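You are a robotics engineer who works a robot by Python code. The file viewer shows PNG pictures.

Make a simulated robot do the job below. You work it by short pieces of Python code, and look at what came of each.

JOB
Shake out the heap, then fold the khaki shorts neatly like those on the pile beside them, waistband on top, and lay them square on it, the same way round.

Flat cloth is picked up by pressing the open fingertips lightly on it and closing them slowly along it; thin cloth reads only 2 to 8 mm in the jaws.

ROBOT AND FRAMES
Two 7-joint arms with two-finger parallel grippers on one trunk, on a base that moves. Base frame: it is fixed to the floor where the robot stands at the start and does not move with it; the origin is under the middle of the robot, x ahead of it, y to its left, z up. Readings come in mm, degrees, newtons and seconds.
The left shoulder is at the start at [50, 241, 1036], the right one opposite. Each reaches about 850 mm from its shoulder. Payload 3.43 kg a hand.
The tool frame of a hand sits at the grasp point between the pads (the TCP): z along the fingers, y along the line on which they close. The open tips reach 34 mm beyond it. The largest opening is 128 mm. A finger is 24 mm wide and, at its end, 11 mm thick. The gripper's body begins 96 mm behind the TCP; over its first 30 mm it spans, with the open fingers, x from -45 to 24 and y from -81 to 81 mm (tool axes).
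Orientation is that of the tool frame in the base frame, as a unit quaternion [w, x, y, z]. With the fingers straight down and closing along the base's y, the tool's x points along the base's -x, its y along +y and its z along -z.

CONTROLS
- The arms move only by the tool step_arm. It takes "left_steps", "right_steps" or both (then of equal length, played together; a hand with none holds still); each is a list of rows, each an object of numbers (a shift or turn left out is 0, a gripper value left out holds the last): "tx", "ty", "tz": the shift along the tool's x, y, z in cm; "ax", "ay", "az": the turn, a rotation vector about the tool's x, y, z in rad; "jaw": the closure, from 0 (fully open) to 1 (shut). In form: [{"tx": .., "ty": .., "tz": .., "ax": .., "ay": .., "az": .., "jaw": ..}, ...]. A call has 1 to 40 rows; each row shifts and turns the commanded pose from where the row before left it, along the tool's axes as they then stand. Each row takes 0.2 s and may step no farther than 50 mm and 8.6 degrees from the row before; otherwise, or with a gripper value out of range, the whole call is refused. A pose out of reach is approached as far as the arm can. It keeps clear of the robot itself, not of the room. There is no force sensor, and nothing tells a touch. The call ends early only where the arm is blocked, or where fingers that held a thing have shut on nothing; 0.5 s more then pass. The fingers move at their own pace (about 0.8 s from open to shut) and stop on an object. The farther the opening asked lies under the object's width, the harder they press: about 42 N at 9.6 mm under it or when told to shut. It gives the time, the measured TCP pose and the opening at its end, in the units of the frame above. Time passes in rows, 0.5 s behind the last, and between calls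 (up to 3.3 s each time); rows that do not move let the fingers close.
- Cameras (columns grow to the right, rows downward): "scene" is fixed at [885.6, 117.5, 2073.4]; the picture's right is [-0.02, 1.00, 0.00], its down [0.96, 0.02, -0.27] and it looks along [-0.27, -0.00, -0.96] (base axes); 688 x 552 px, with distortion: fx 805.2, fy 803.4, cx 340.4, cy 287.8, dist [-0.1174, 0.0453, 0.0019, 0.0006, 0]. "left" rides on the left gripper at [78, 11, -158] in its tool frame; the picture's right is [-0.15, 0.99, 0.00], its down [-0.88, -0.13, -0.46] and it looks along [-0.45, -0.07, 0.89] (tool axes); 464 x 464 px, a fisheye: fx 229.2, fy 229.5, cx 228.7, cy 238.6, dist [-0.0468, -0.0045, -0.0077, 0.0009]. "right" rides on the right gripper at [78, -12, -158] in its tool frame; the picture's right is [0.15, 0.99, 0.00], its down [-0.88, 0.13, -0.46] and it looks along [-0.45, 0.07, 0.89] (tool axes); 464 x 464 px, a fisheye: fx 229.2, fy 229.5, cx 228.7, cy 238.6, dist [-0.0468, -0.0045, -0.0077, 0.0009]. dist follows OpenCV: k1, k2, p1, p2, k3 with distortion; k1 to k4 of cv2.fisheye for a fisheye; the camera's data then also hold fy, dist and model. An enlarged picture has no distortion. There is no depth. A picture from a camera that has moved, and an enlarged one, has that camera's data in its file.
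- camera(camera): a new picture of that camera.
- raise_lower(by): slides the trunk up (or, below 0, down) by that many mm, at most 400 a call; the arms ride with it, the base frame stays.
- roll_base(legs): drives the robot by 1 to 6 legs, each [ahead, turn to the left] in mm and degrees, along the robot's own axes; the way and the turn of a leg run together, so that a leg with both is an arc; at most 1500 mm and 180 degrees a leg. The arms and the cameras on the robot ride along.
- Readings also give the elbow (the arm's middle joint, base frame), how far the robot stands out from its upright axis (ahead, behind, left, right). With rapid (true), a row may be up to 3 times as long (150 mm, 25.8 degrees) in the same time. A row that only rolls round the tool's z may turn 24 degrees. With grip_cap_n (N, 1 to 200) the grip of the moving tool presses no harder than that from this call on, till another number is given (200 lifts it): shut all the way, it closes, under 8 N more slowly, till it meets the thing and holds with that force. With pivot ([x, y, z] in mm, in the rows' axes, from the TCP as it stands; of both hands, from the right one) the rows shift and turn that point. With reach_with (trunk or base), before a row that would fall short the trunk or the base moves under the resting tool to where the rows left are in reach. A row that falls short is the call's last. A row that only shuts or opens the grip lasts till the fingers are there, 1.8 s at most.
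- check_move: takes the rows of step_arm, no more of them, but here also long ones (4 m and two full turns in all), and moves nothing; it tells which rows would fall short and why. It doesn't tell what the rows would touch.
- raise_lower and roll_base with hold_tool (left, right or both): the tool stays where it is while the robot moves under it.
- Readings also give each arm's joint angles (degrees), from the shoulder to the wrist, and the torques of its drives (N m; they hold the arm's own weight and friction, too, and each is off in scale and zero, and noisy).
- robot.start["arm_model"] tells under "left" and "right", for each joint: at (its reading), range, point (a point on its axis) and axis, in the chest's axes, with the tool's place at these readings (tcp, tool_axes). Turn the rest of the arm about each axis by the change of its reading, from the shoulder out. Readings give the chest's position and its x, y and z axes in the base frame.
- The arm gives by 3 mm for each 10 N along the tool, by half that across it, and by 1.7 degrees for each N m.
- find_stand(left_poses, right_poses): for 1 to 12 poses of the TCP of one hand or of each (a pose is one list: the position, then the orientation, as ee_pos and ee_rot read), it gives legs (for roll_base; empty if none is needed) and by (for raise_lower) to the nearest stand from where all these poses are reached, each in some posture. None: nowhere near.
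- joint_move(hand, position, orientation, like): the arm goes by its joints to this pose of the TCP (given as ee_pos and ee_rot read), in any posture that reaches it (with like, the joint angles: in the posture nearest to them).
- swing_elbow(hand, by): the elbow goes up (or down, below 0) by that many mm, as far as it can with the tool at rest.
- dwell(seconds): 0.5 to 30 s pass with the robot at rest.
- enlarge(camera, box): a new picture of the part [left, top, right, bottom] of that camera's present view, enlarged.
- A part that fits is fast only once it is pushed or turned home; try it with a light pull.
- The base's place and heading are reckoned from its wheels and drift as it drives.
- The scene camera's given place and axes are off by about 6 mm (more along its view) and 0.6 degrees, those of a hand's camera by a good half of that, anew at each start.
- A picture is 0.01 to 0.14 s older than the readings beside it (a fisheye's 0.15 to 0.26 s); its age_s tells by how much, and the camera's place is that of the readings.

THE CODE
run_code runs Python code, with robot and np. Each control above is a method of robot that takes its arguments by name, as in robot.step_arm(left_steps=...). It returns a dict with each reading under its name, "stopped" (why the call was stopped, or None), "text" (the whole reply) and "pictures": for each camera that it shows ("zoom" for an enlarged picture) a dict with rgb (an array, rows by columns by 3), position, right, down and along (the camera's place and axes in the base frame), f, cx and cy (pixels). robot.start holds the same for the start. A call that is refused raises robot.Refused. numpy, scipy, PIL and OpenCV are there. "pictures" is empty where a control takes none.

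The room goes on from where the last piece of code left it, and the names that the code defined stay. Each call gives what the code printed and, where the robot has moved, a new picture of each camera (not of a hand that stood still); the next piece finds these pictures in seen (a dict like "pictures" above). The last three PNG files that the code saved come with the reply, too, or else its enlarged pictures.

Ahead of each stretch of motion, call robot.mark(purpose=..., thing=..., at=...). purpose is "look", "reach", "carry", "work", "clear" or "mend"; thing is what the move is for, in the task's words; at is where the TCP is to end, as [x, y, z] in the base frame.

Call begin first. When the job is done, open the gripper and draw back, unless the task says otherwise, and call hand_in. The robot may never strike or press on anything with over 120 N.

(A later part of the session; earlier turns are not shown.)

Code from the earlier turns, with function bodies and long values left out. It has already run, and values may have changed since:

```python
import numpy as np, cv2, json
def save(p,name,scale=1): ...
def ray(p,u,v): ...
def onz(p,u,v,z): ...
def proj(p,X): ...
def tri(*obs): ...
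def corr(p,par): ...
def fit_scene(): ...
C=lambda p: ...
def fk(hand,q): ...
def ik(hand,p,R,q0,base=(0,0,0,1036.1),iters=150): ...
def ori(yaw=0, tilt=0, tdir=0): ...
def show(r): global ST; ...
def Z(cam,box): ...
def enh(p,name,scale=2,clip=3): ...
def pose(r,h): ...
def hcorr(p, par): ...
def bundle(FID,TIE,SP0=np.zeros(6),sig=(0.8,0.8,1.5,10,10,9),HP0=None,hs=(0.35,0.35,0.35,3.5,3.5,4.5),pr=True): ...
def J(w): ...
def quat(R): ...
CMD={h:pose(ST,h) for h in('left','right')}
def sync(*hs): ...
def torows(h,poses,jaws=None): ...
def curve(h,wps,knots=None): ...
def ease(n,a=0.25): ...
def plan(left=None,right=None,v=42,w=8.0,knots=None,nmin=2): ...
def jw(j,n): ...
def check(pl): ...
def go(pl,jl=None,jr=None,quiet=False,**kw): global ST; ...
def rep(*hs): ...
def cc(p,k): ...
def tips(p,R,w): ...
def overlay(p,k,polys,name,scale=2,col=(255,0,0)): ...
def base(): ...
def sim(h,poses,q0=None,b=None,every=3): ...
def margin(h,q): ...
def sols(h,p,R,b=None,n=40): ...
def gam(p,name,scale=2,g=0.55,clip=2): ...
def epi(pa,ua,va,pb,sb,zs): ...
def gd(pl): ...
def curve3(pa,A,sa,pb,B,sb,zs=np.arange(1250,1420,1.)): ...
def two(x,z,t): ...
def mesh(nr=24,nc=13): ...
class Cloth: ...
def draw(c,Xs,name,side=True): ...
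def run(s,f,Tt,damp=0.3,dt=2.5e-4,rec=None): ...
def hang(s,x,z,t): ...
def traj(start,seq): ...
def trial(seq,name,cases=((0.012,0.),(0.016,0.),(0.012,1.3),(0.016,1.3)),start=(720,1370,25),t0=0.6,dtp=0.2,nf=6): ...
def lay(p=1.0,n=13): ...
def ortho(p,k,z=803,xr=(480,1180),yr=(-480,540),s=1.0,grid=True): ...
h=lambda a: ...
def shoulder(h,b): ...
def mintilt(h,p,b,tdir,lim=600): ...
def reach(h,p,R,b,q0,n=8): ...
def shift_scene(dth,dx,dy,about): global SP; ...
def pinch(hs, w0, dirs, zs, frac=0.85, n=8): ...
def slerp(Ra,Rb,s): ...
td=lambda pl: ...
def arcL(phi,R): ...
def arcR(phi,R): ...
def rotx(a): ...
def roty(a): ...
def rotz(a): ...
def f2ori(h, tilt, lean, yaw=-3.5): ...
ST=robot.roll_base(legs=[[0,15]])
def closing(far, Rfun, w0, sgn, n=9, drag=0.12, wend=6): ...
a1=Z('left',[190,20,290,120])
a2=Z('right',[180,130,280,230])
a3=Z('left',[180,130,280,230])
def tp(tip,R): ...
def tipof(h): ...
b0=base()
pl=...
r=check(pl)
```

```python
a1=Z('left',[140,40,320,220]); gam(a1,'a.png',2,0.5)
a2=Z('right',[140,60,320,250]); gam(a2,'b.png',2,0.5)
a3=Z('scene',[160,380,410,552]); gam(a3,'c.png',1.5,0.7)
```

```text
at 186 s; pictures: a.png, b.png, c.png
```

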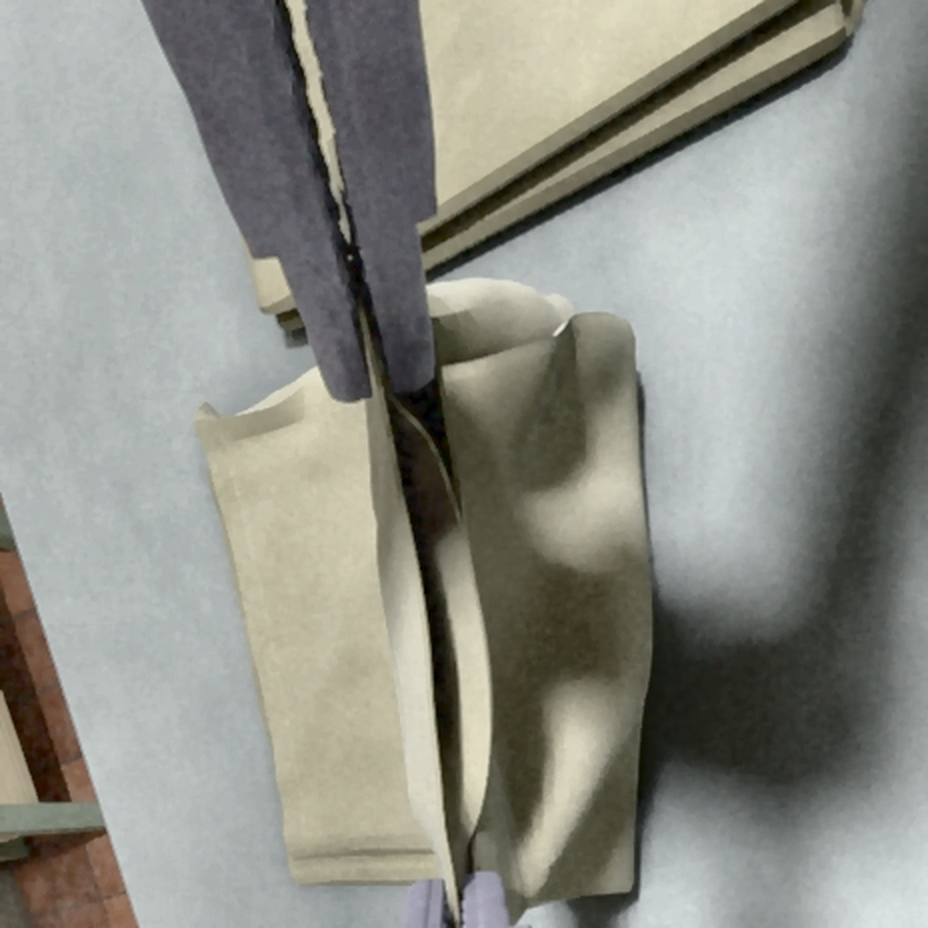

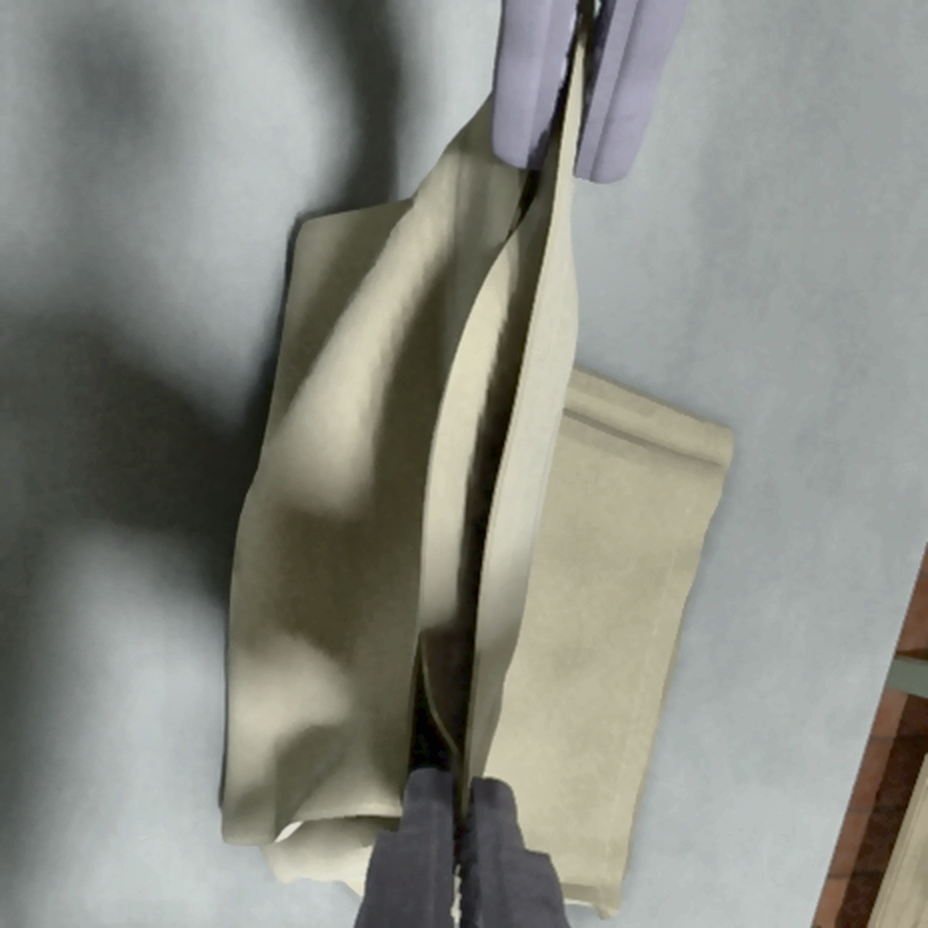

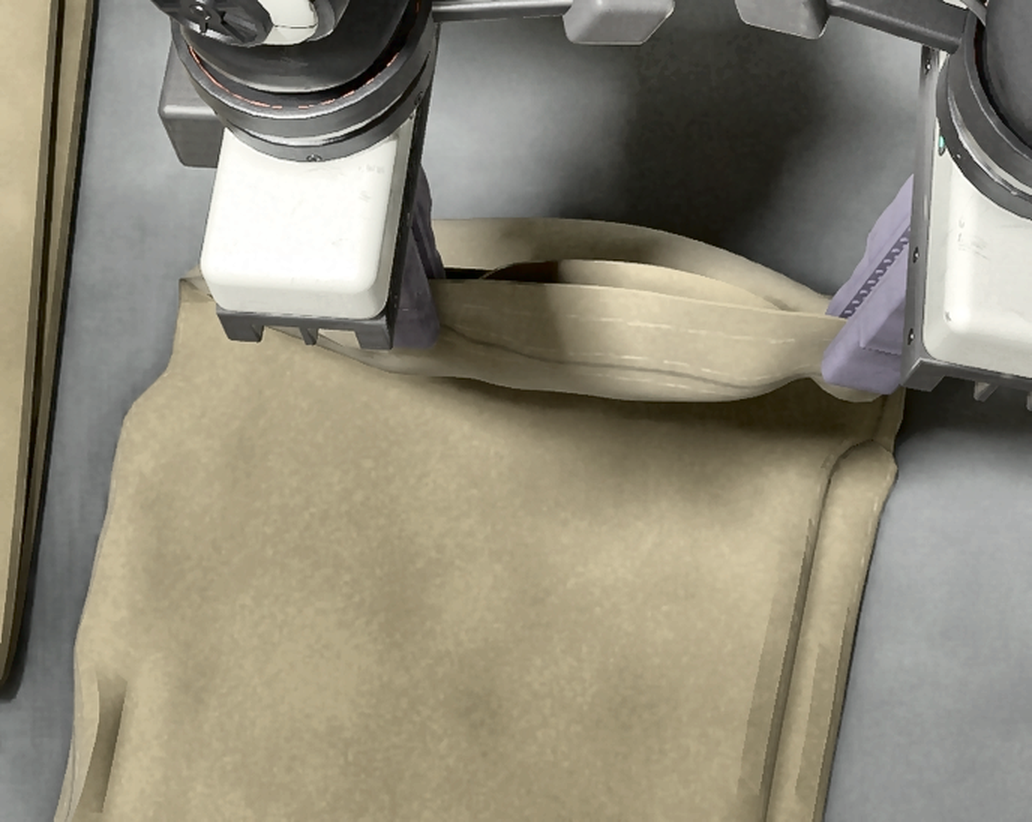

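```python
o1=ortho(a1,'l',805,(700,1100),(-200,220),2); o2=ortho(a2,'r',805,(700,1100),(-200,220),2)
save(np.hstack([o1,o2]),'o.png')
```

```text
at 186 s; pictures: o.png
```

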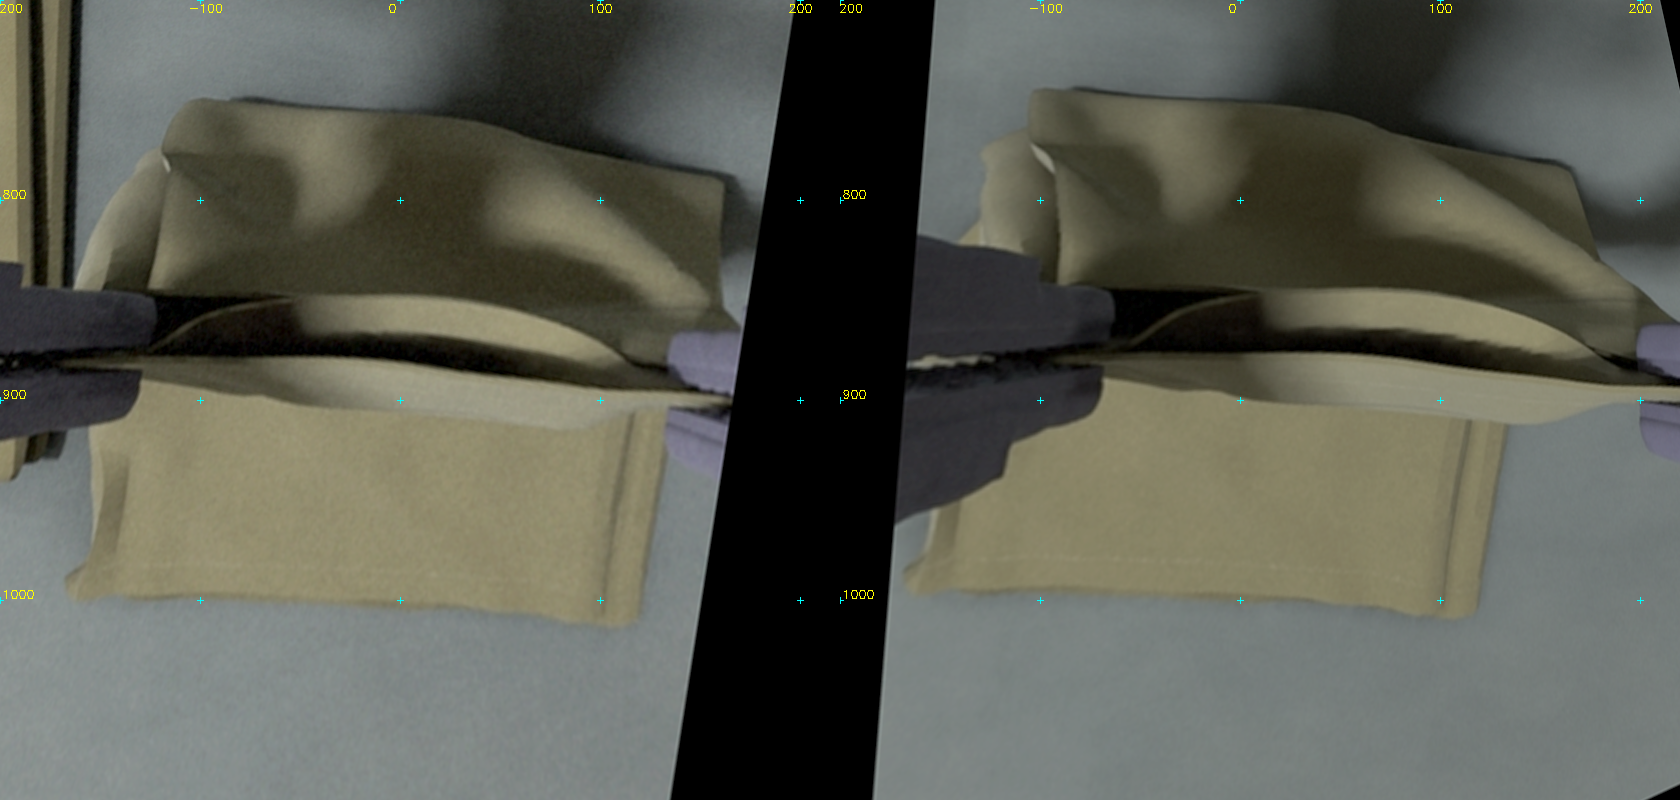

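```python
pl=plan(left=[tp((878,132,1018),f2ori('left',22,14)),tp((962,128,953),f2ori('left',29,14)),tp((1020,126,870),f2ori('left',34,14)),tp((1041,125,821),f2ori('left',35,14))],
        right=[tp((870,-13,1021),f2ori('right',21,3)),tp((957,-17,956),f2ori('right',27,3)),tp((1015,-20,870),f2ori('right',31,3)),tp((1036,-21,818),f2ori('right',32,3))],v=28)
print(td(pl)); r=check(pl)
if 'every row is in reach' in r['text']:
    go(pl)
```

```text
[145, 145, 145, 145, 145, 145, 145, 145, 145, 145, 145, 145, 146, 146, 146, 146, 146]
17 rows; every row is in reach
left pos [1022.6  135.   848.7] err [-0.   0.6  0.7] aerr 0.2 w 4.5 q [75.2, 0.6, -104.1, 33.4, -95.5, 33.0, -56.9] elbow [652.0, 346.0, 1137.0]
right pos [1018.1  -21.2  848.7] err [0.2 0.5 1.9] aerr 0.1 w 3.8 q [77.3, 11.0, -103.1, 43.4, -109.9, 44.0, -42.5] elbow [644.0, -161.0, 1149.0]
t 189.3 chest [298.9, 126.9, 1221.0] base [302.6, 128.7, -1.2]
at 189 s; pictures: scene, right, left
```

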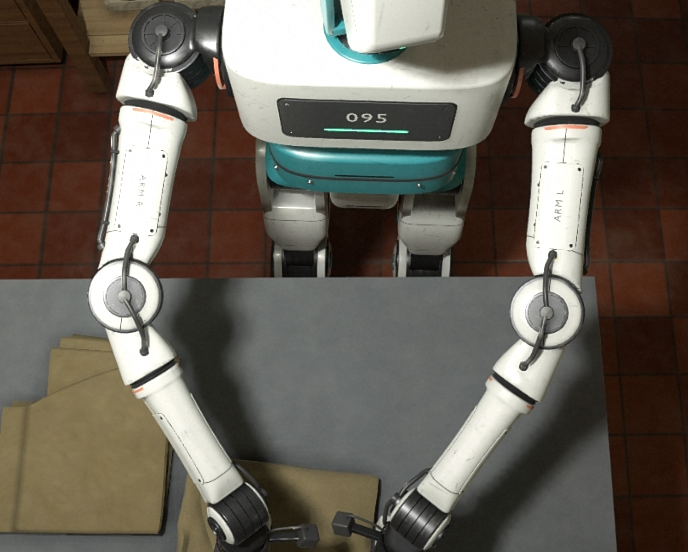

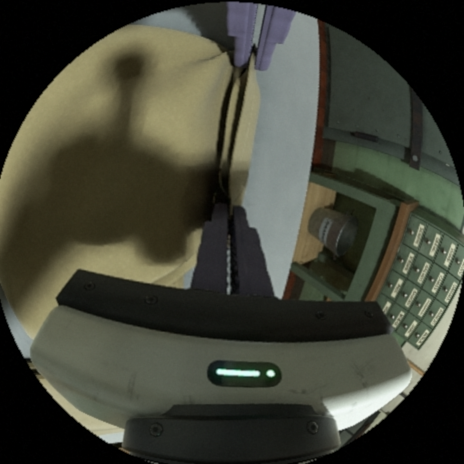

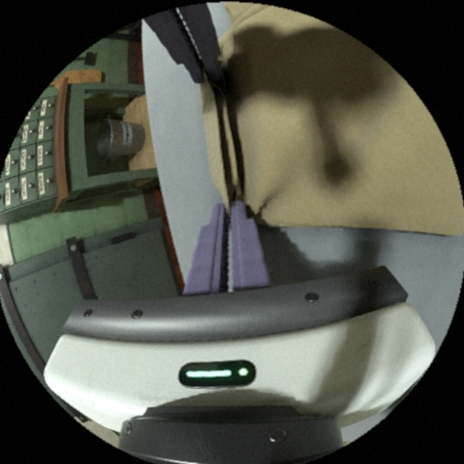

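```python
o1=ortho(seen['left'],'l',810,(740,1140),(-200,220),2); o2=ortho(seen['right'],'r',810,(740,1140),(-200,220),2)
save(np.hstack([o1,o2]),'o.png')
a1=Z('left',[150,30,330,250]); gam(a1,'a.png',2,0.5)
a2=Z('right',[140,20,320,250]); gam(a2,'b.png',2,0.5)
```

```text
at 189 s; pictures: o.png, a.png, b.png
```

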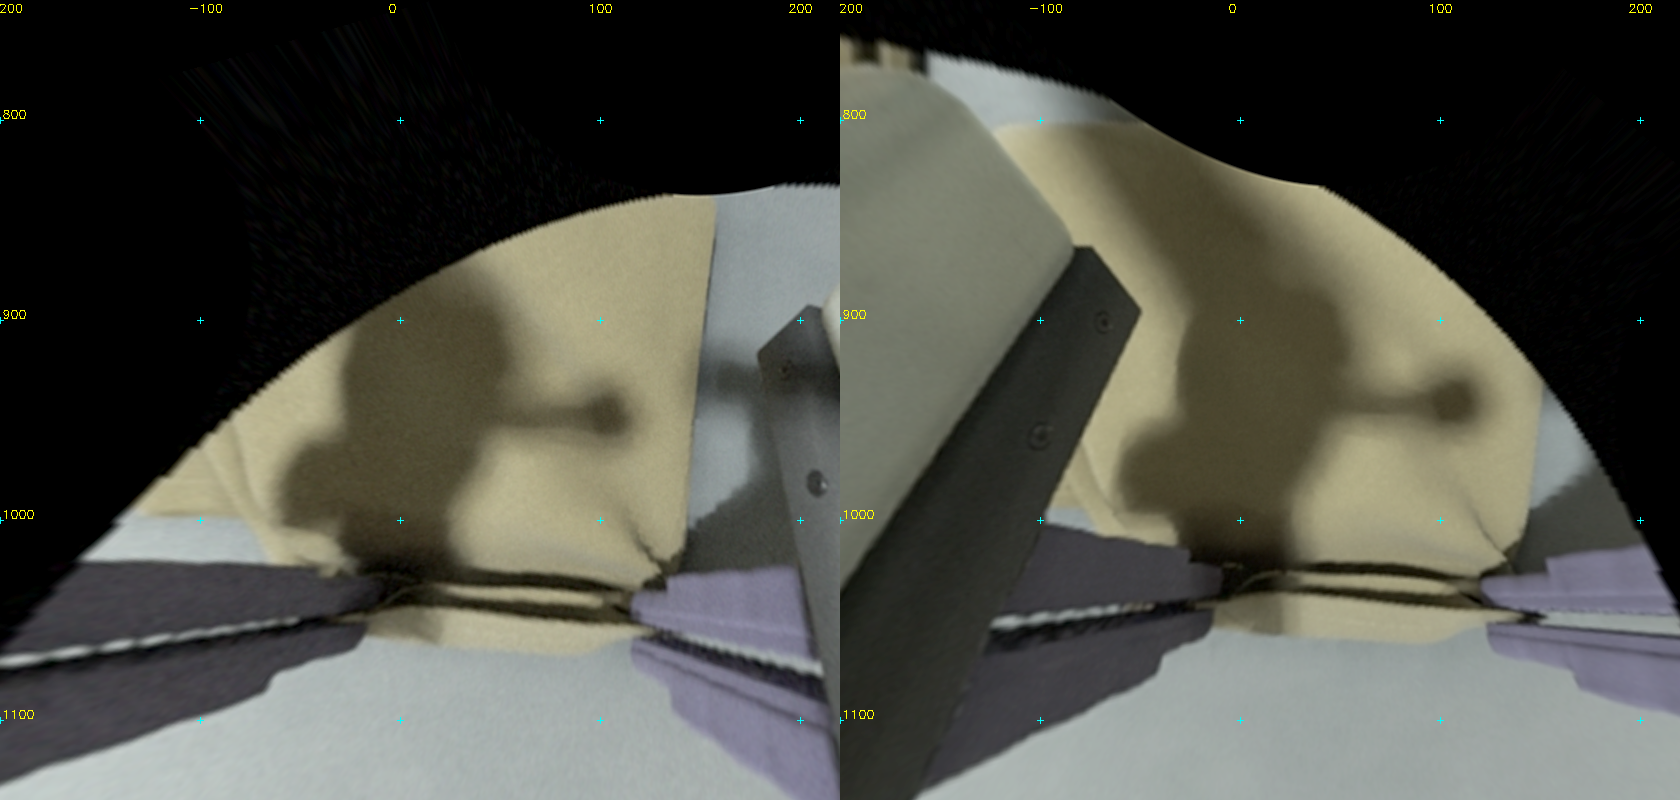

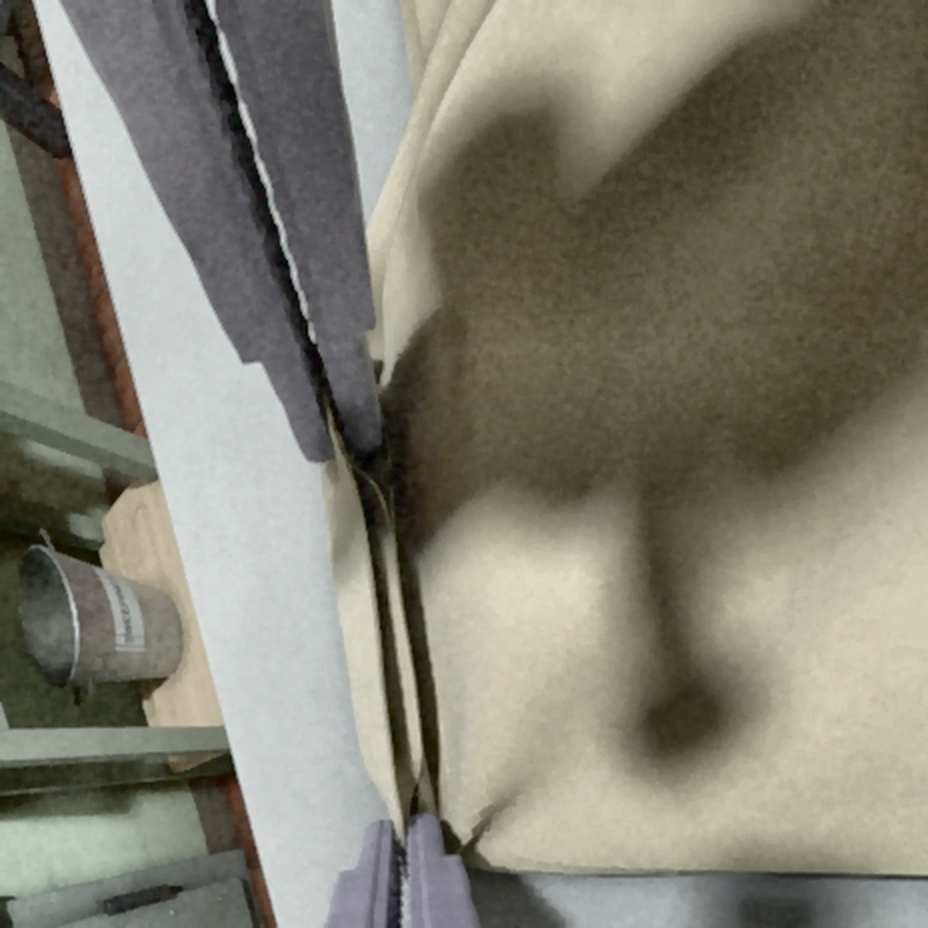

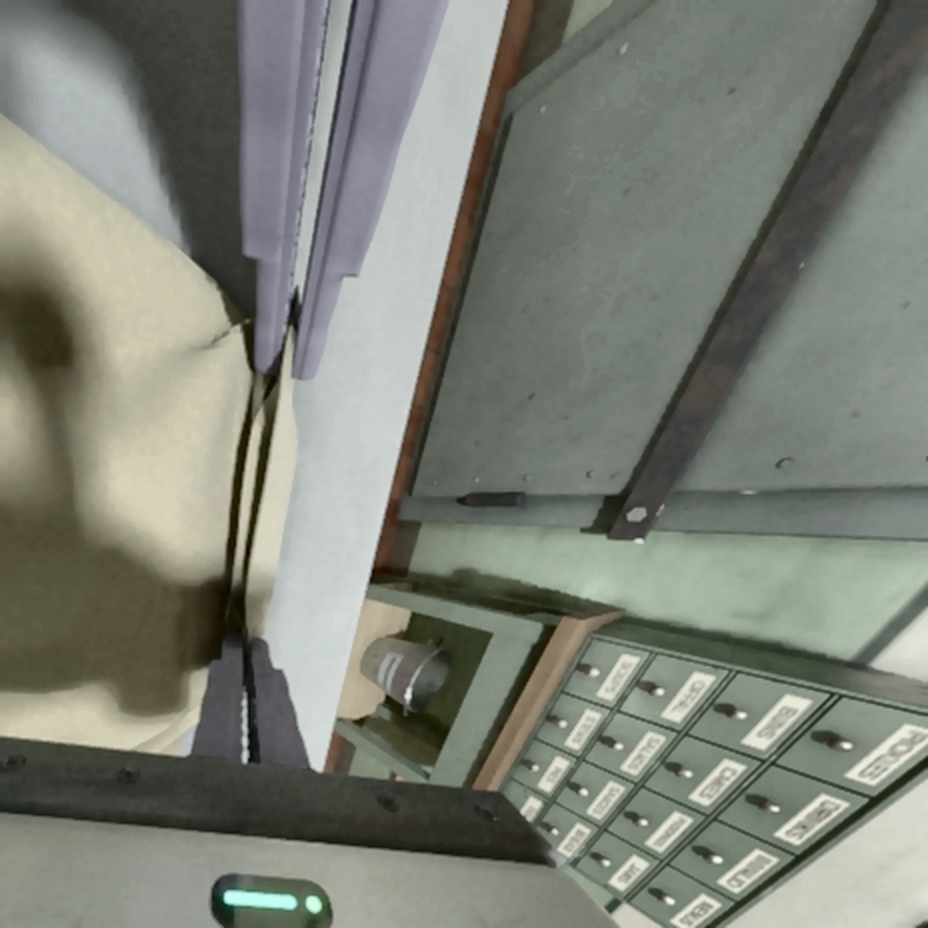

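```python
def yfar(h,R): 
    y=R[:,1]; return y if y[0]>0 else -y
def nearpose(h,N,R,w): return tp(np.array(N,float)+yfar(h,R)*w/2,R)
N0={h:tipof(h)-yfar(h,CMD[h][1])*2 for h in('left','right')}; print(N0)
RF={'left':lambda t:f2ori('left',t,14),'right':lambda t:f2ori('right',t,3)}
T0={'left':35,'right':32}
ws=[16,28,40,50,50]; wl=[8,20,32,44,50]
pl={h:[nearpose(h,N0[h]+np.array([6,0,4+(2 if h=='right' else 0)])*(i+1)/5,RF[h](T0[h]+6*(i+1)/5),w) for i,w in enumerate(wl)] for h in N0}
r=check(pl)
if 'every row is in reach' in r['text']:
    robot.mark(purpose='clear',thing='khaki shorts: let the waistband drop flat',at=[float(v) for v in pl['left'][-1][0]])
    go(pl,jl=[J(w) for w in ws],jr=[J(w) for w in ws])
```

```text
{'left': array([1039.4,  125.1,  819.9]), 'right': array([1034.3,  -20.9,  816.9])}
5 rows; every row is in reach
left pos [1043.3  134.4  865.6] err [0.2 0.9 0.4] aerr 0.2 w 50.4 q [76.0, 0.3, -105.6, 32.8, -99.3, 28.1, -53.7] elbow [653.0, 344.0, 1140.0]
right pos [1039.6  -22.1  865.6] err [0.6 0.5 0.5] aerr 0.2 w 50.0 q [78.1, 10.8, -104.6, 43.5, -115.8, 39.9, -37.1] elbow [645.0, -160.0, 1152.0]
t 190.8 chest [299.5, 126.9, 1220.9] base [302.6, 128.7, -1.2]
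at 191 s; pictures: scene, right, left
```

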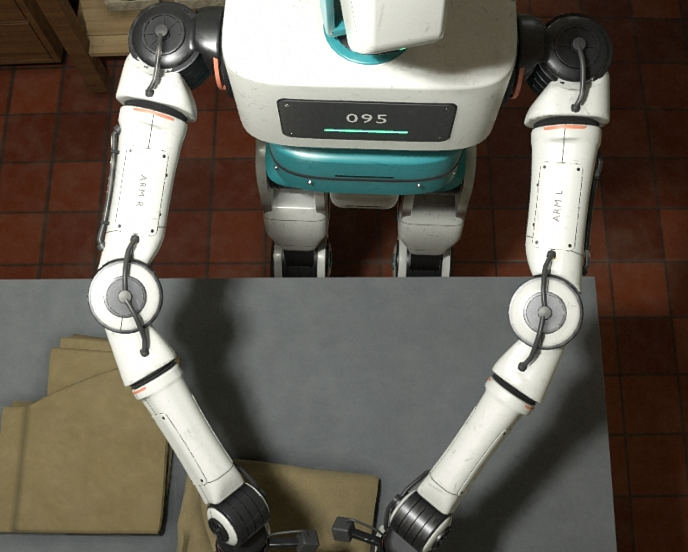

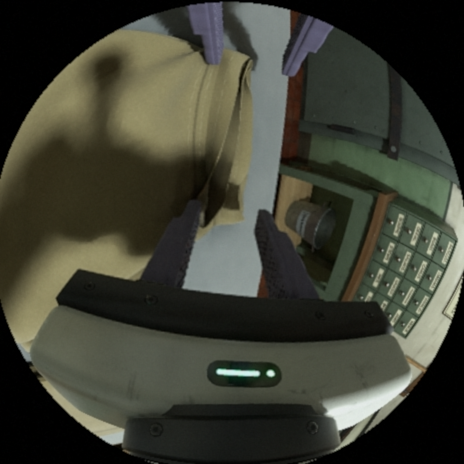

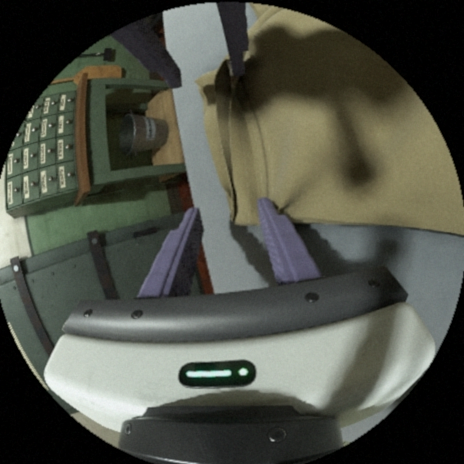

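```python
a1=Z('left',[170,40,330,250]); gam(a1,'a.png',2,0.5)
a2=Z('right',[140,30,300,260]); gam(a2,'b.png',2,0.5)
o1=ortho(a1,'l',810,(940,1140),(-100,200),3); o2=ortho(a2,'r',810,(940,1140),(-100,200),3)
save(np.hstack([o1,o2]),'o.png')
```

```text
at 191 s; pictures: a.png, b.png, o.png
```

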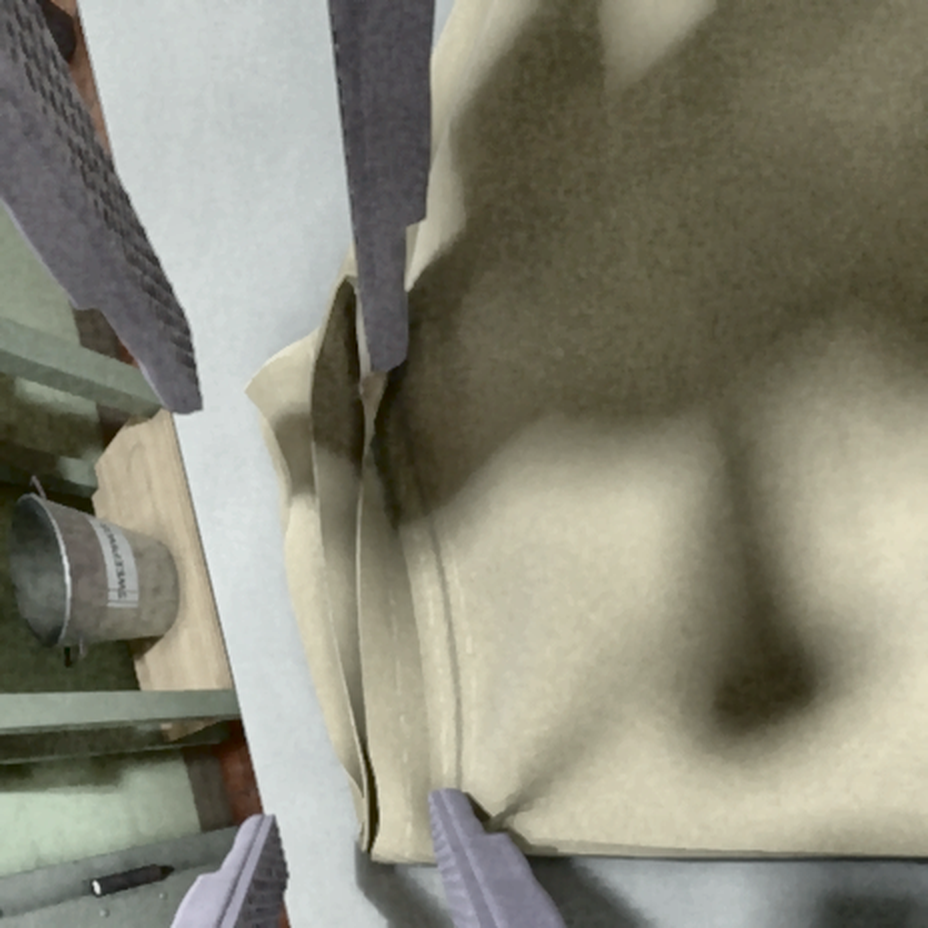

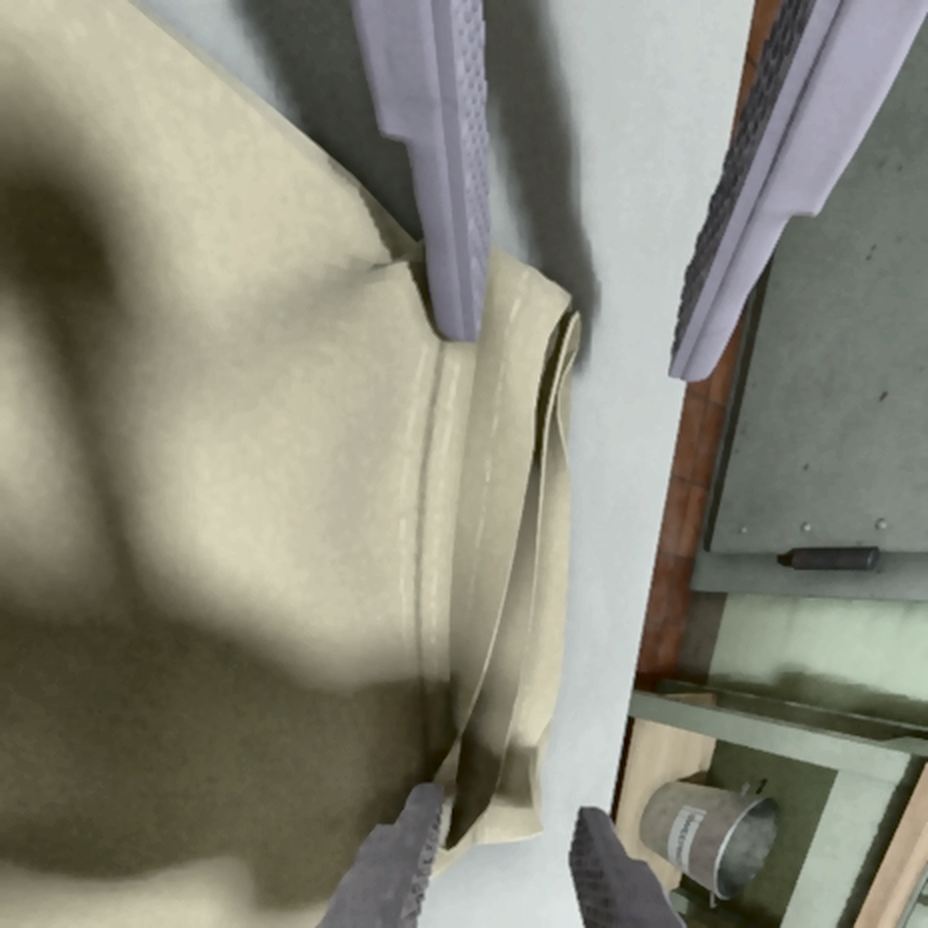

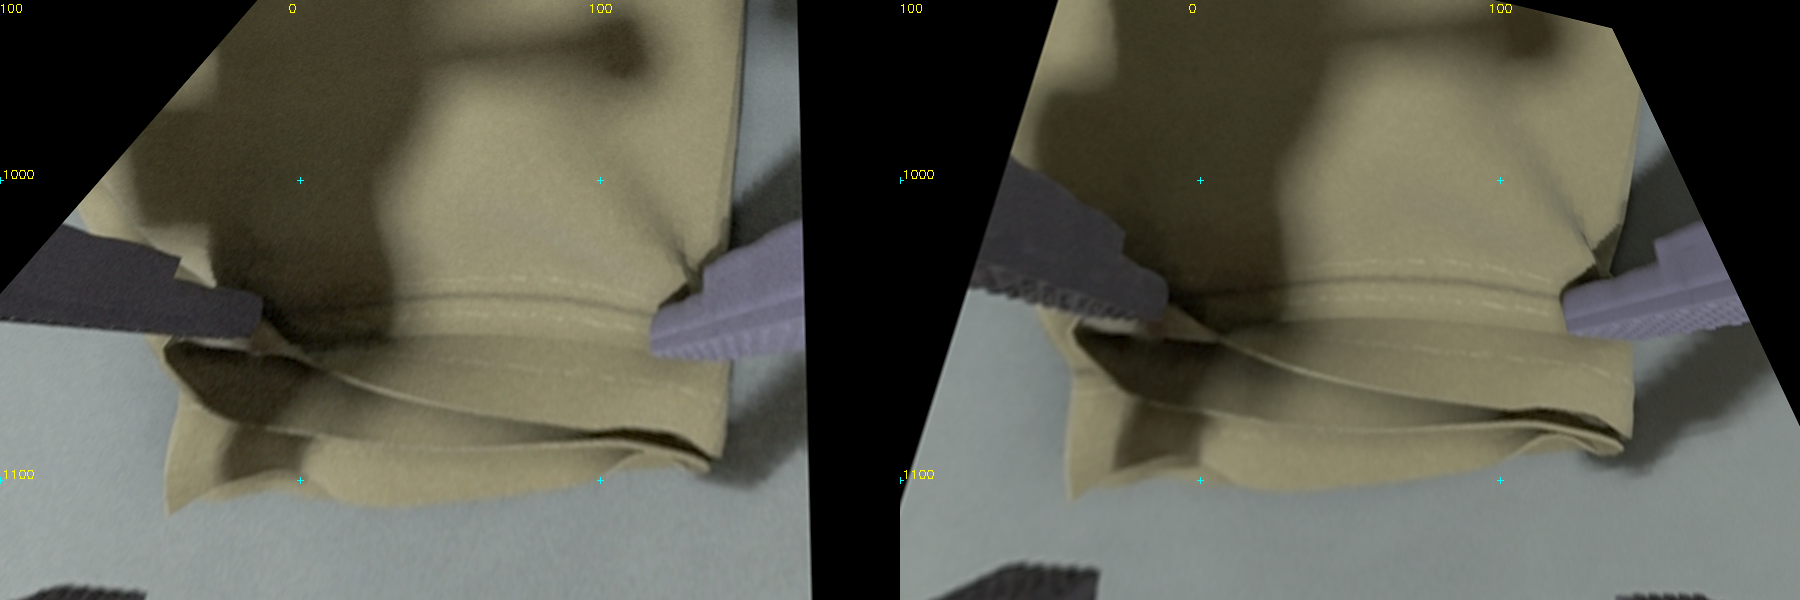

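```python
A1=cc(a1,'l'); A2=cc(a2,'r')
for nm,u1,u2 in [('A',(375,858),(572,298)),('A2',(365,848),(578,313)),('B',(247,390),(541,832)),('C',(347,278),(450,846)),('pucker',(500,818),(385,264)),('seam',(460,790),(442,343))]:
    print(nm,tri((A1,u1[0]/2,u1[1]/2),(A2,u2[0]/2,u2[1]/2)))
for h in('left','right'):
    print(h,[t.round(0).tolist() for t in tips(*pose(ST,h),50)])
```

```text
A (array([1077.5,  137.6,  821.8]), [1.0, 1.0])
A2 (array([1075.8,  132.5,  827.5]), [1.3, 1.3])
B (array([1114.6,  -48. ,  803. ]), [1.7, 1.7])
C (array([1048. ,  -36.9,  818.1]), [1.4, 1.4])
pucker (array([1022.3,  127.8,  816.6]), [3.8, 3.8])
seam (array([1038.4,  117.7,  815.1]), [2.0, 2.0])
left [[[1086.0, 135.0, 855.0], [1081.0, 112.0, 859.0], [1089.0, 112.0, 866.0], [1094.0, 135.0, 862.0]], [[1048.0, 137.0, 822.0], [1043.0, 114.0, 827.0], [1035.0, 115.0, 819.0], [1040.0, 138.0, 815.0]]]
right [[[1041.0, -32.0, 823.0], [1041.0, -8.0, 824.0], [1033.0, -8.0, 817.0], [1032.0, -32.0, 816.0]], [[1080.0, -35.0, 854.0], [1081.0, -11.0, 855.0], [1089.0, -11.0, 862.0], [1089.0, -35.0, 861.0]]]
at 191 s; pictures: none, as the robot has not moved
```

```python
a3=Z('scene',[160,400,410,552]); gam(a3,'c.png',1.5,0.7)
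o1=ortho(a3,'s',808,(740,1000),(-200,220),2.5); save(o1,'o.png')
a4=Z('right',[0,180,240,400]); gam(a4,'a.png',2,0.6)
```

```text
at 191 s; pictures: c.png, o.png, a.png
```

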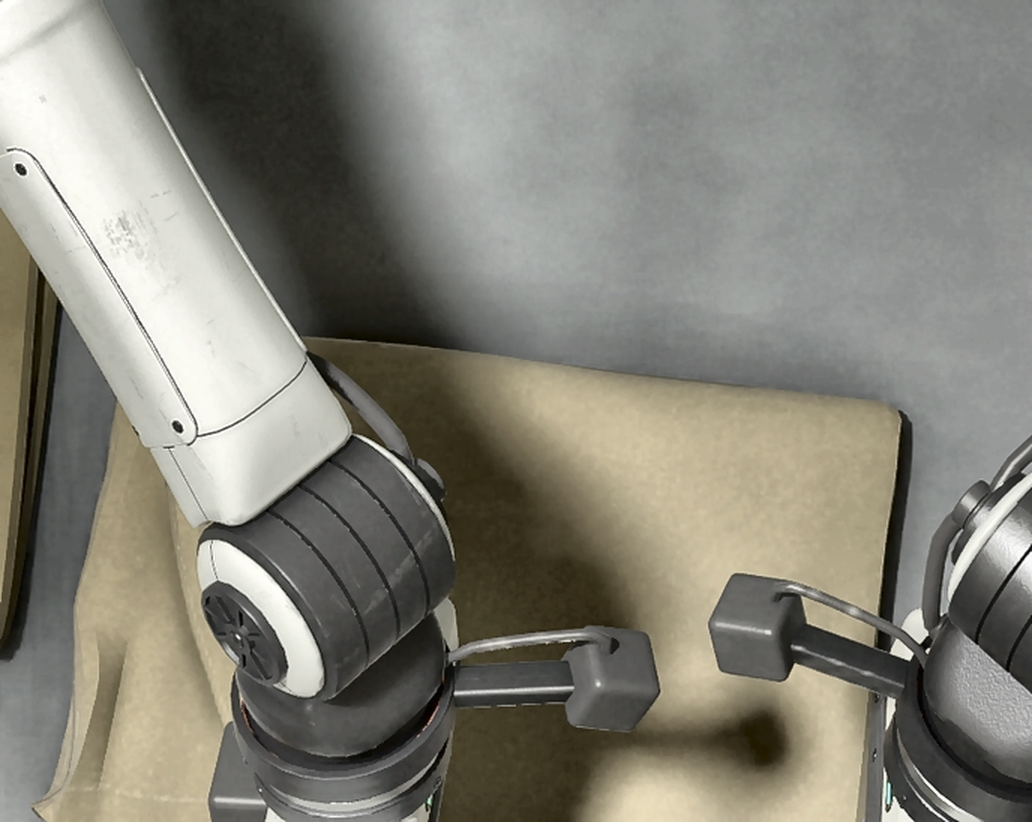

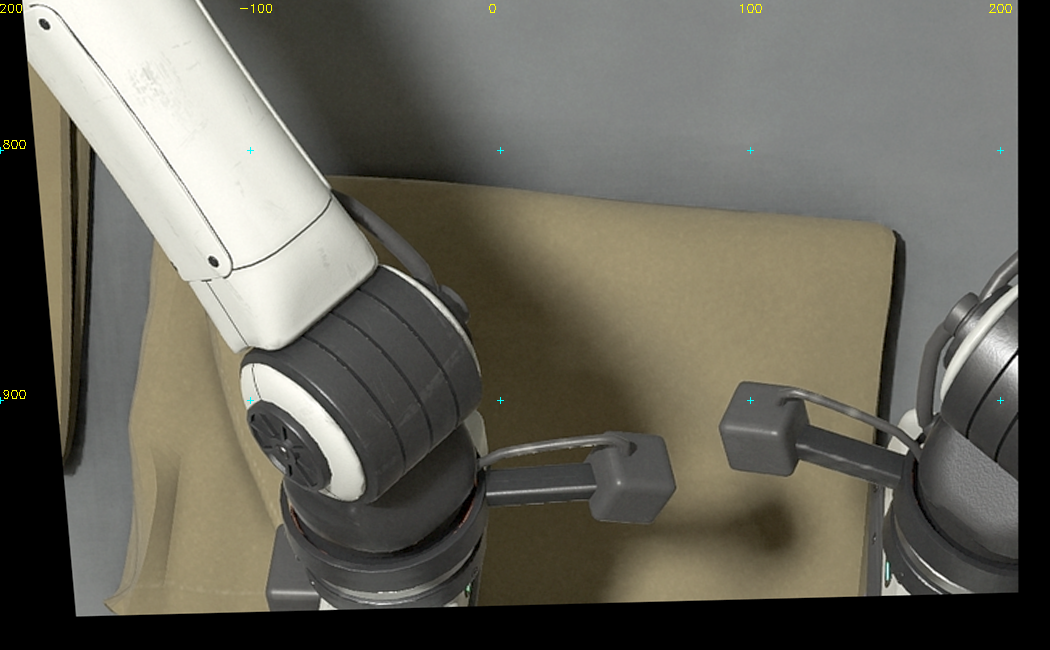

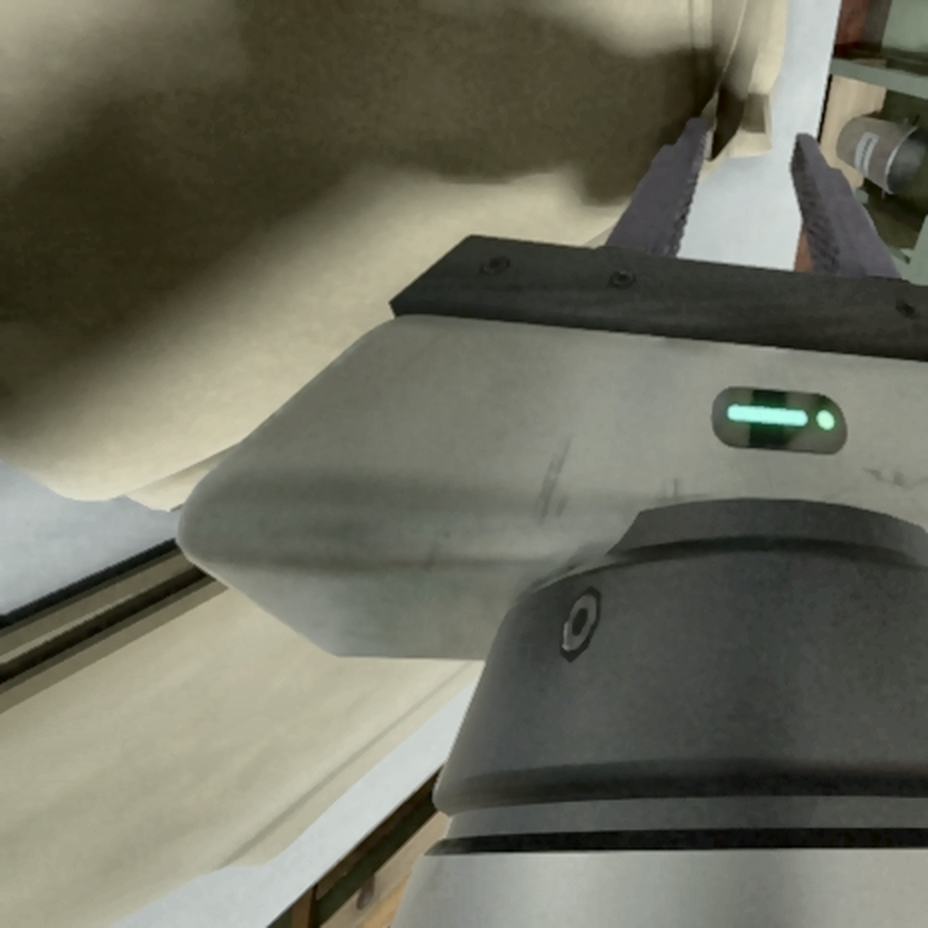

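```python
keys={'left':[((1056,126,819),44,44),((1070,126,817.5),49,36),((1084,125,817.5),54,28)],
      'right':[((1054,-23,818),42,44),((1074,-26,816.5),47,36),((1094,-28,816.5),52,28)]}
pl=plan(**{h:[nearpose(h,N,RF[h](t),w) for N,t,w in keys[h]] for h in keys},v=9,knots=[0,.28,.64,1])
r=check(pl); n=len(pl['left']); print(n)
sim('left',pl['left'],every=2); sim('right',pl['right'],every=2)
ws=np.interp(ease(n),[0,.28,.64,1],[50,44,36,28])
for h in pl:
    print(h,[round(min(t[:,2].min() for t in tips(p,R,w)),1) for (p,R),w in zip(pl[h],ws)])
    print(' body',[round(min((p+R@[x,y,-96])[2] for x in(-45,24) for y in(-81,81)),0) for (p,R) in pl[h]])
print('cam dist',[int(np.linalg.norm(a+Ra@[78,11,-158]-b_-Rb@[78,-12,-158])) for (a,Ra),(b_,Rb) in zip(pl['left'],pl['right'])], np.linalg.norm(CMD['left'][0]+CMD['left'][1]@[78,11,-158]-CMD['right'][0]-CMD['right'][1]@[78,-12,-158]))
```

```text
6 rows; every row is in reach
6
0 [75.0, -0.0, -106.0, 32.0, -100.0, 27.0, -53.0] e0.2
2 [74.0, -1.0, -109.0, 30.0, -106.0, 20.0, -47.0] e0.3
4 [71.0, -3.0, -112.0, 26.0, -117.0, 14.0, -36.0] e0.4
5 [71.0, -4.0, -112.0, 24.0, -120.0, 12.0, -34.0] e0.4
0 [78.0, 11.0, -105.0, 43.0, -117.0, 39.0, -36.0] e0.4
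2 [76.0, 10.0, -107.0, 41.0, -126.0, 33.0, -28.0] e0.1
4 [73.0, 7.0, -108.0, 35.0, -135.0, 27.0, -20.0] e0.2
5 [72.0, 6.0, -109.0, 33.0, -137.0, 26.0, -19.0] e0.1
left [np.float64(812.3), np.float64(809.1), np.float64(807.8), np.float64(807.1), np.float64(806.9), np.float64(806.9)]
 body [np.float64(869.0), np.float64(860.0), np.float64(851.0), np.float64(843.0), np.float64(835.0), np.float64(831.0)]
right [np.float64(813.4), np.float64(810.0), np.float64(808.6), np.float64(807.8), np.float64(807.5), np.float64(807.4)]
 body [np.float64(883.0), np.float64(872.0), np.float64(863.0), np.float64(855.0), np.float64(846.0), np.float64(842.0)]
cam dist [53, 55, 57, 60, 62, 62] 52.08351297385942
at 191 s; pictures: scene
```

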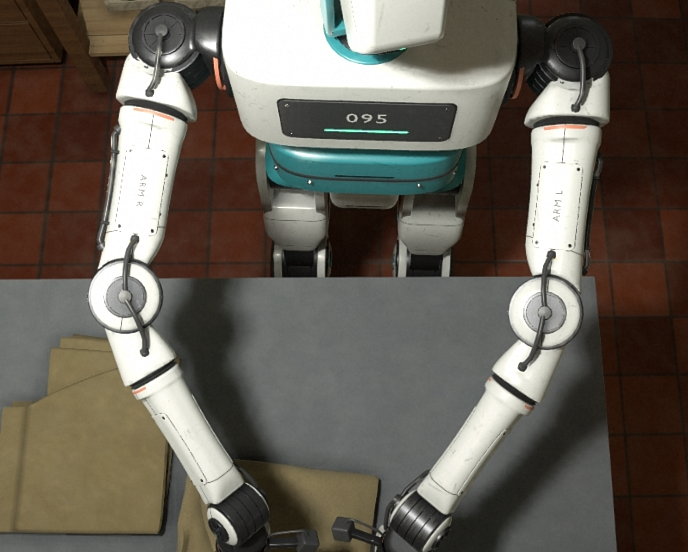

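```python
robot.mark(purpose='work',thing='khaki shorts: smooth the waistband flat',at=[float(v) for v in pl['left'][-1][0]])
go(pl,jl=[J(w) for w in ws],jr=[J(w) for w in ws])
a1=Z('left',[170,40,330,250]); gam(a1,'a.png',2,0.5)
a2=Z('right',[140,30,300,260]); gam(a2,'b.png',2,0.5)
o1=ortho(a1,'l',807,(940,1140),(-100,200),3); o2=ortho(a2,'r',807,(940,1140),(-100,200),3)
save(np.hstack([o1,o2]),'o.png')
```

```text
left pos [1066.1  134.7  848.7] err [0.  0.4 0.5] aerr 0.2 w 27.3 q [70.7, -3.6, -112.1, 24.5, -119.7, 12.1, -34.6] elbow [642.0, 324.0, 1112.0]
right pos [1075.3  -27.8  849.1] err [-0.5  0.9  0.7] aerr 0.2 w 29.7 q [72.4, 6.3, -108.3, 33.3, -138.0, 25.6, -18.1] elbow [639.0, -136.0, 1121.0]
t 192.9 chest [299.2, 127.0, 1220.9] base [302.6, 128.7, -1.2]
at 193 s; pictures: scene, right, left, a.png, b.png, o.png
```

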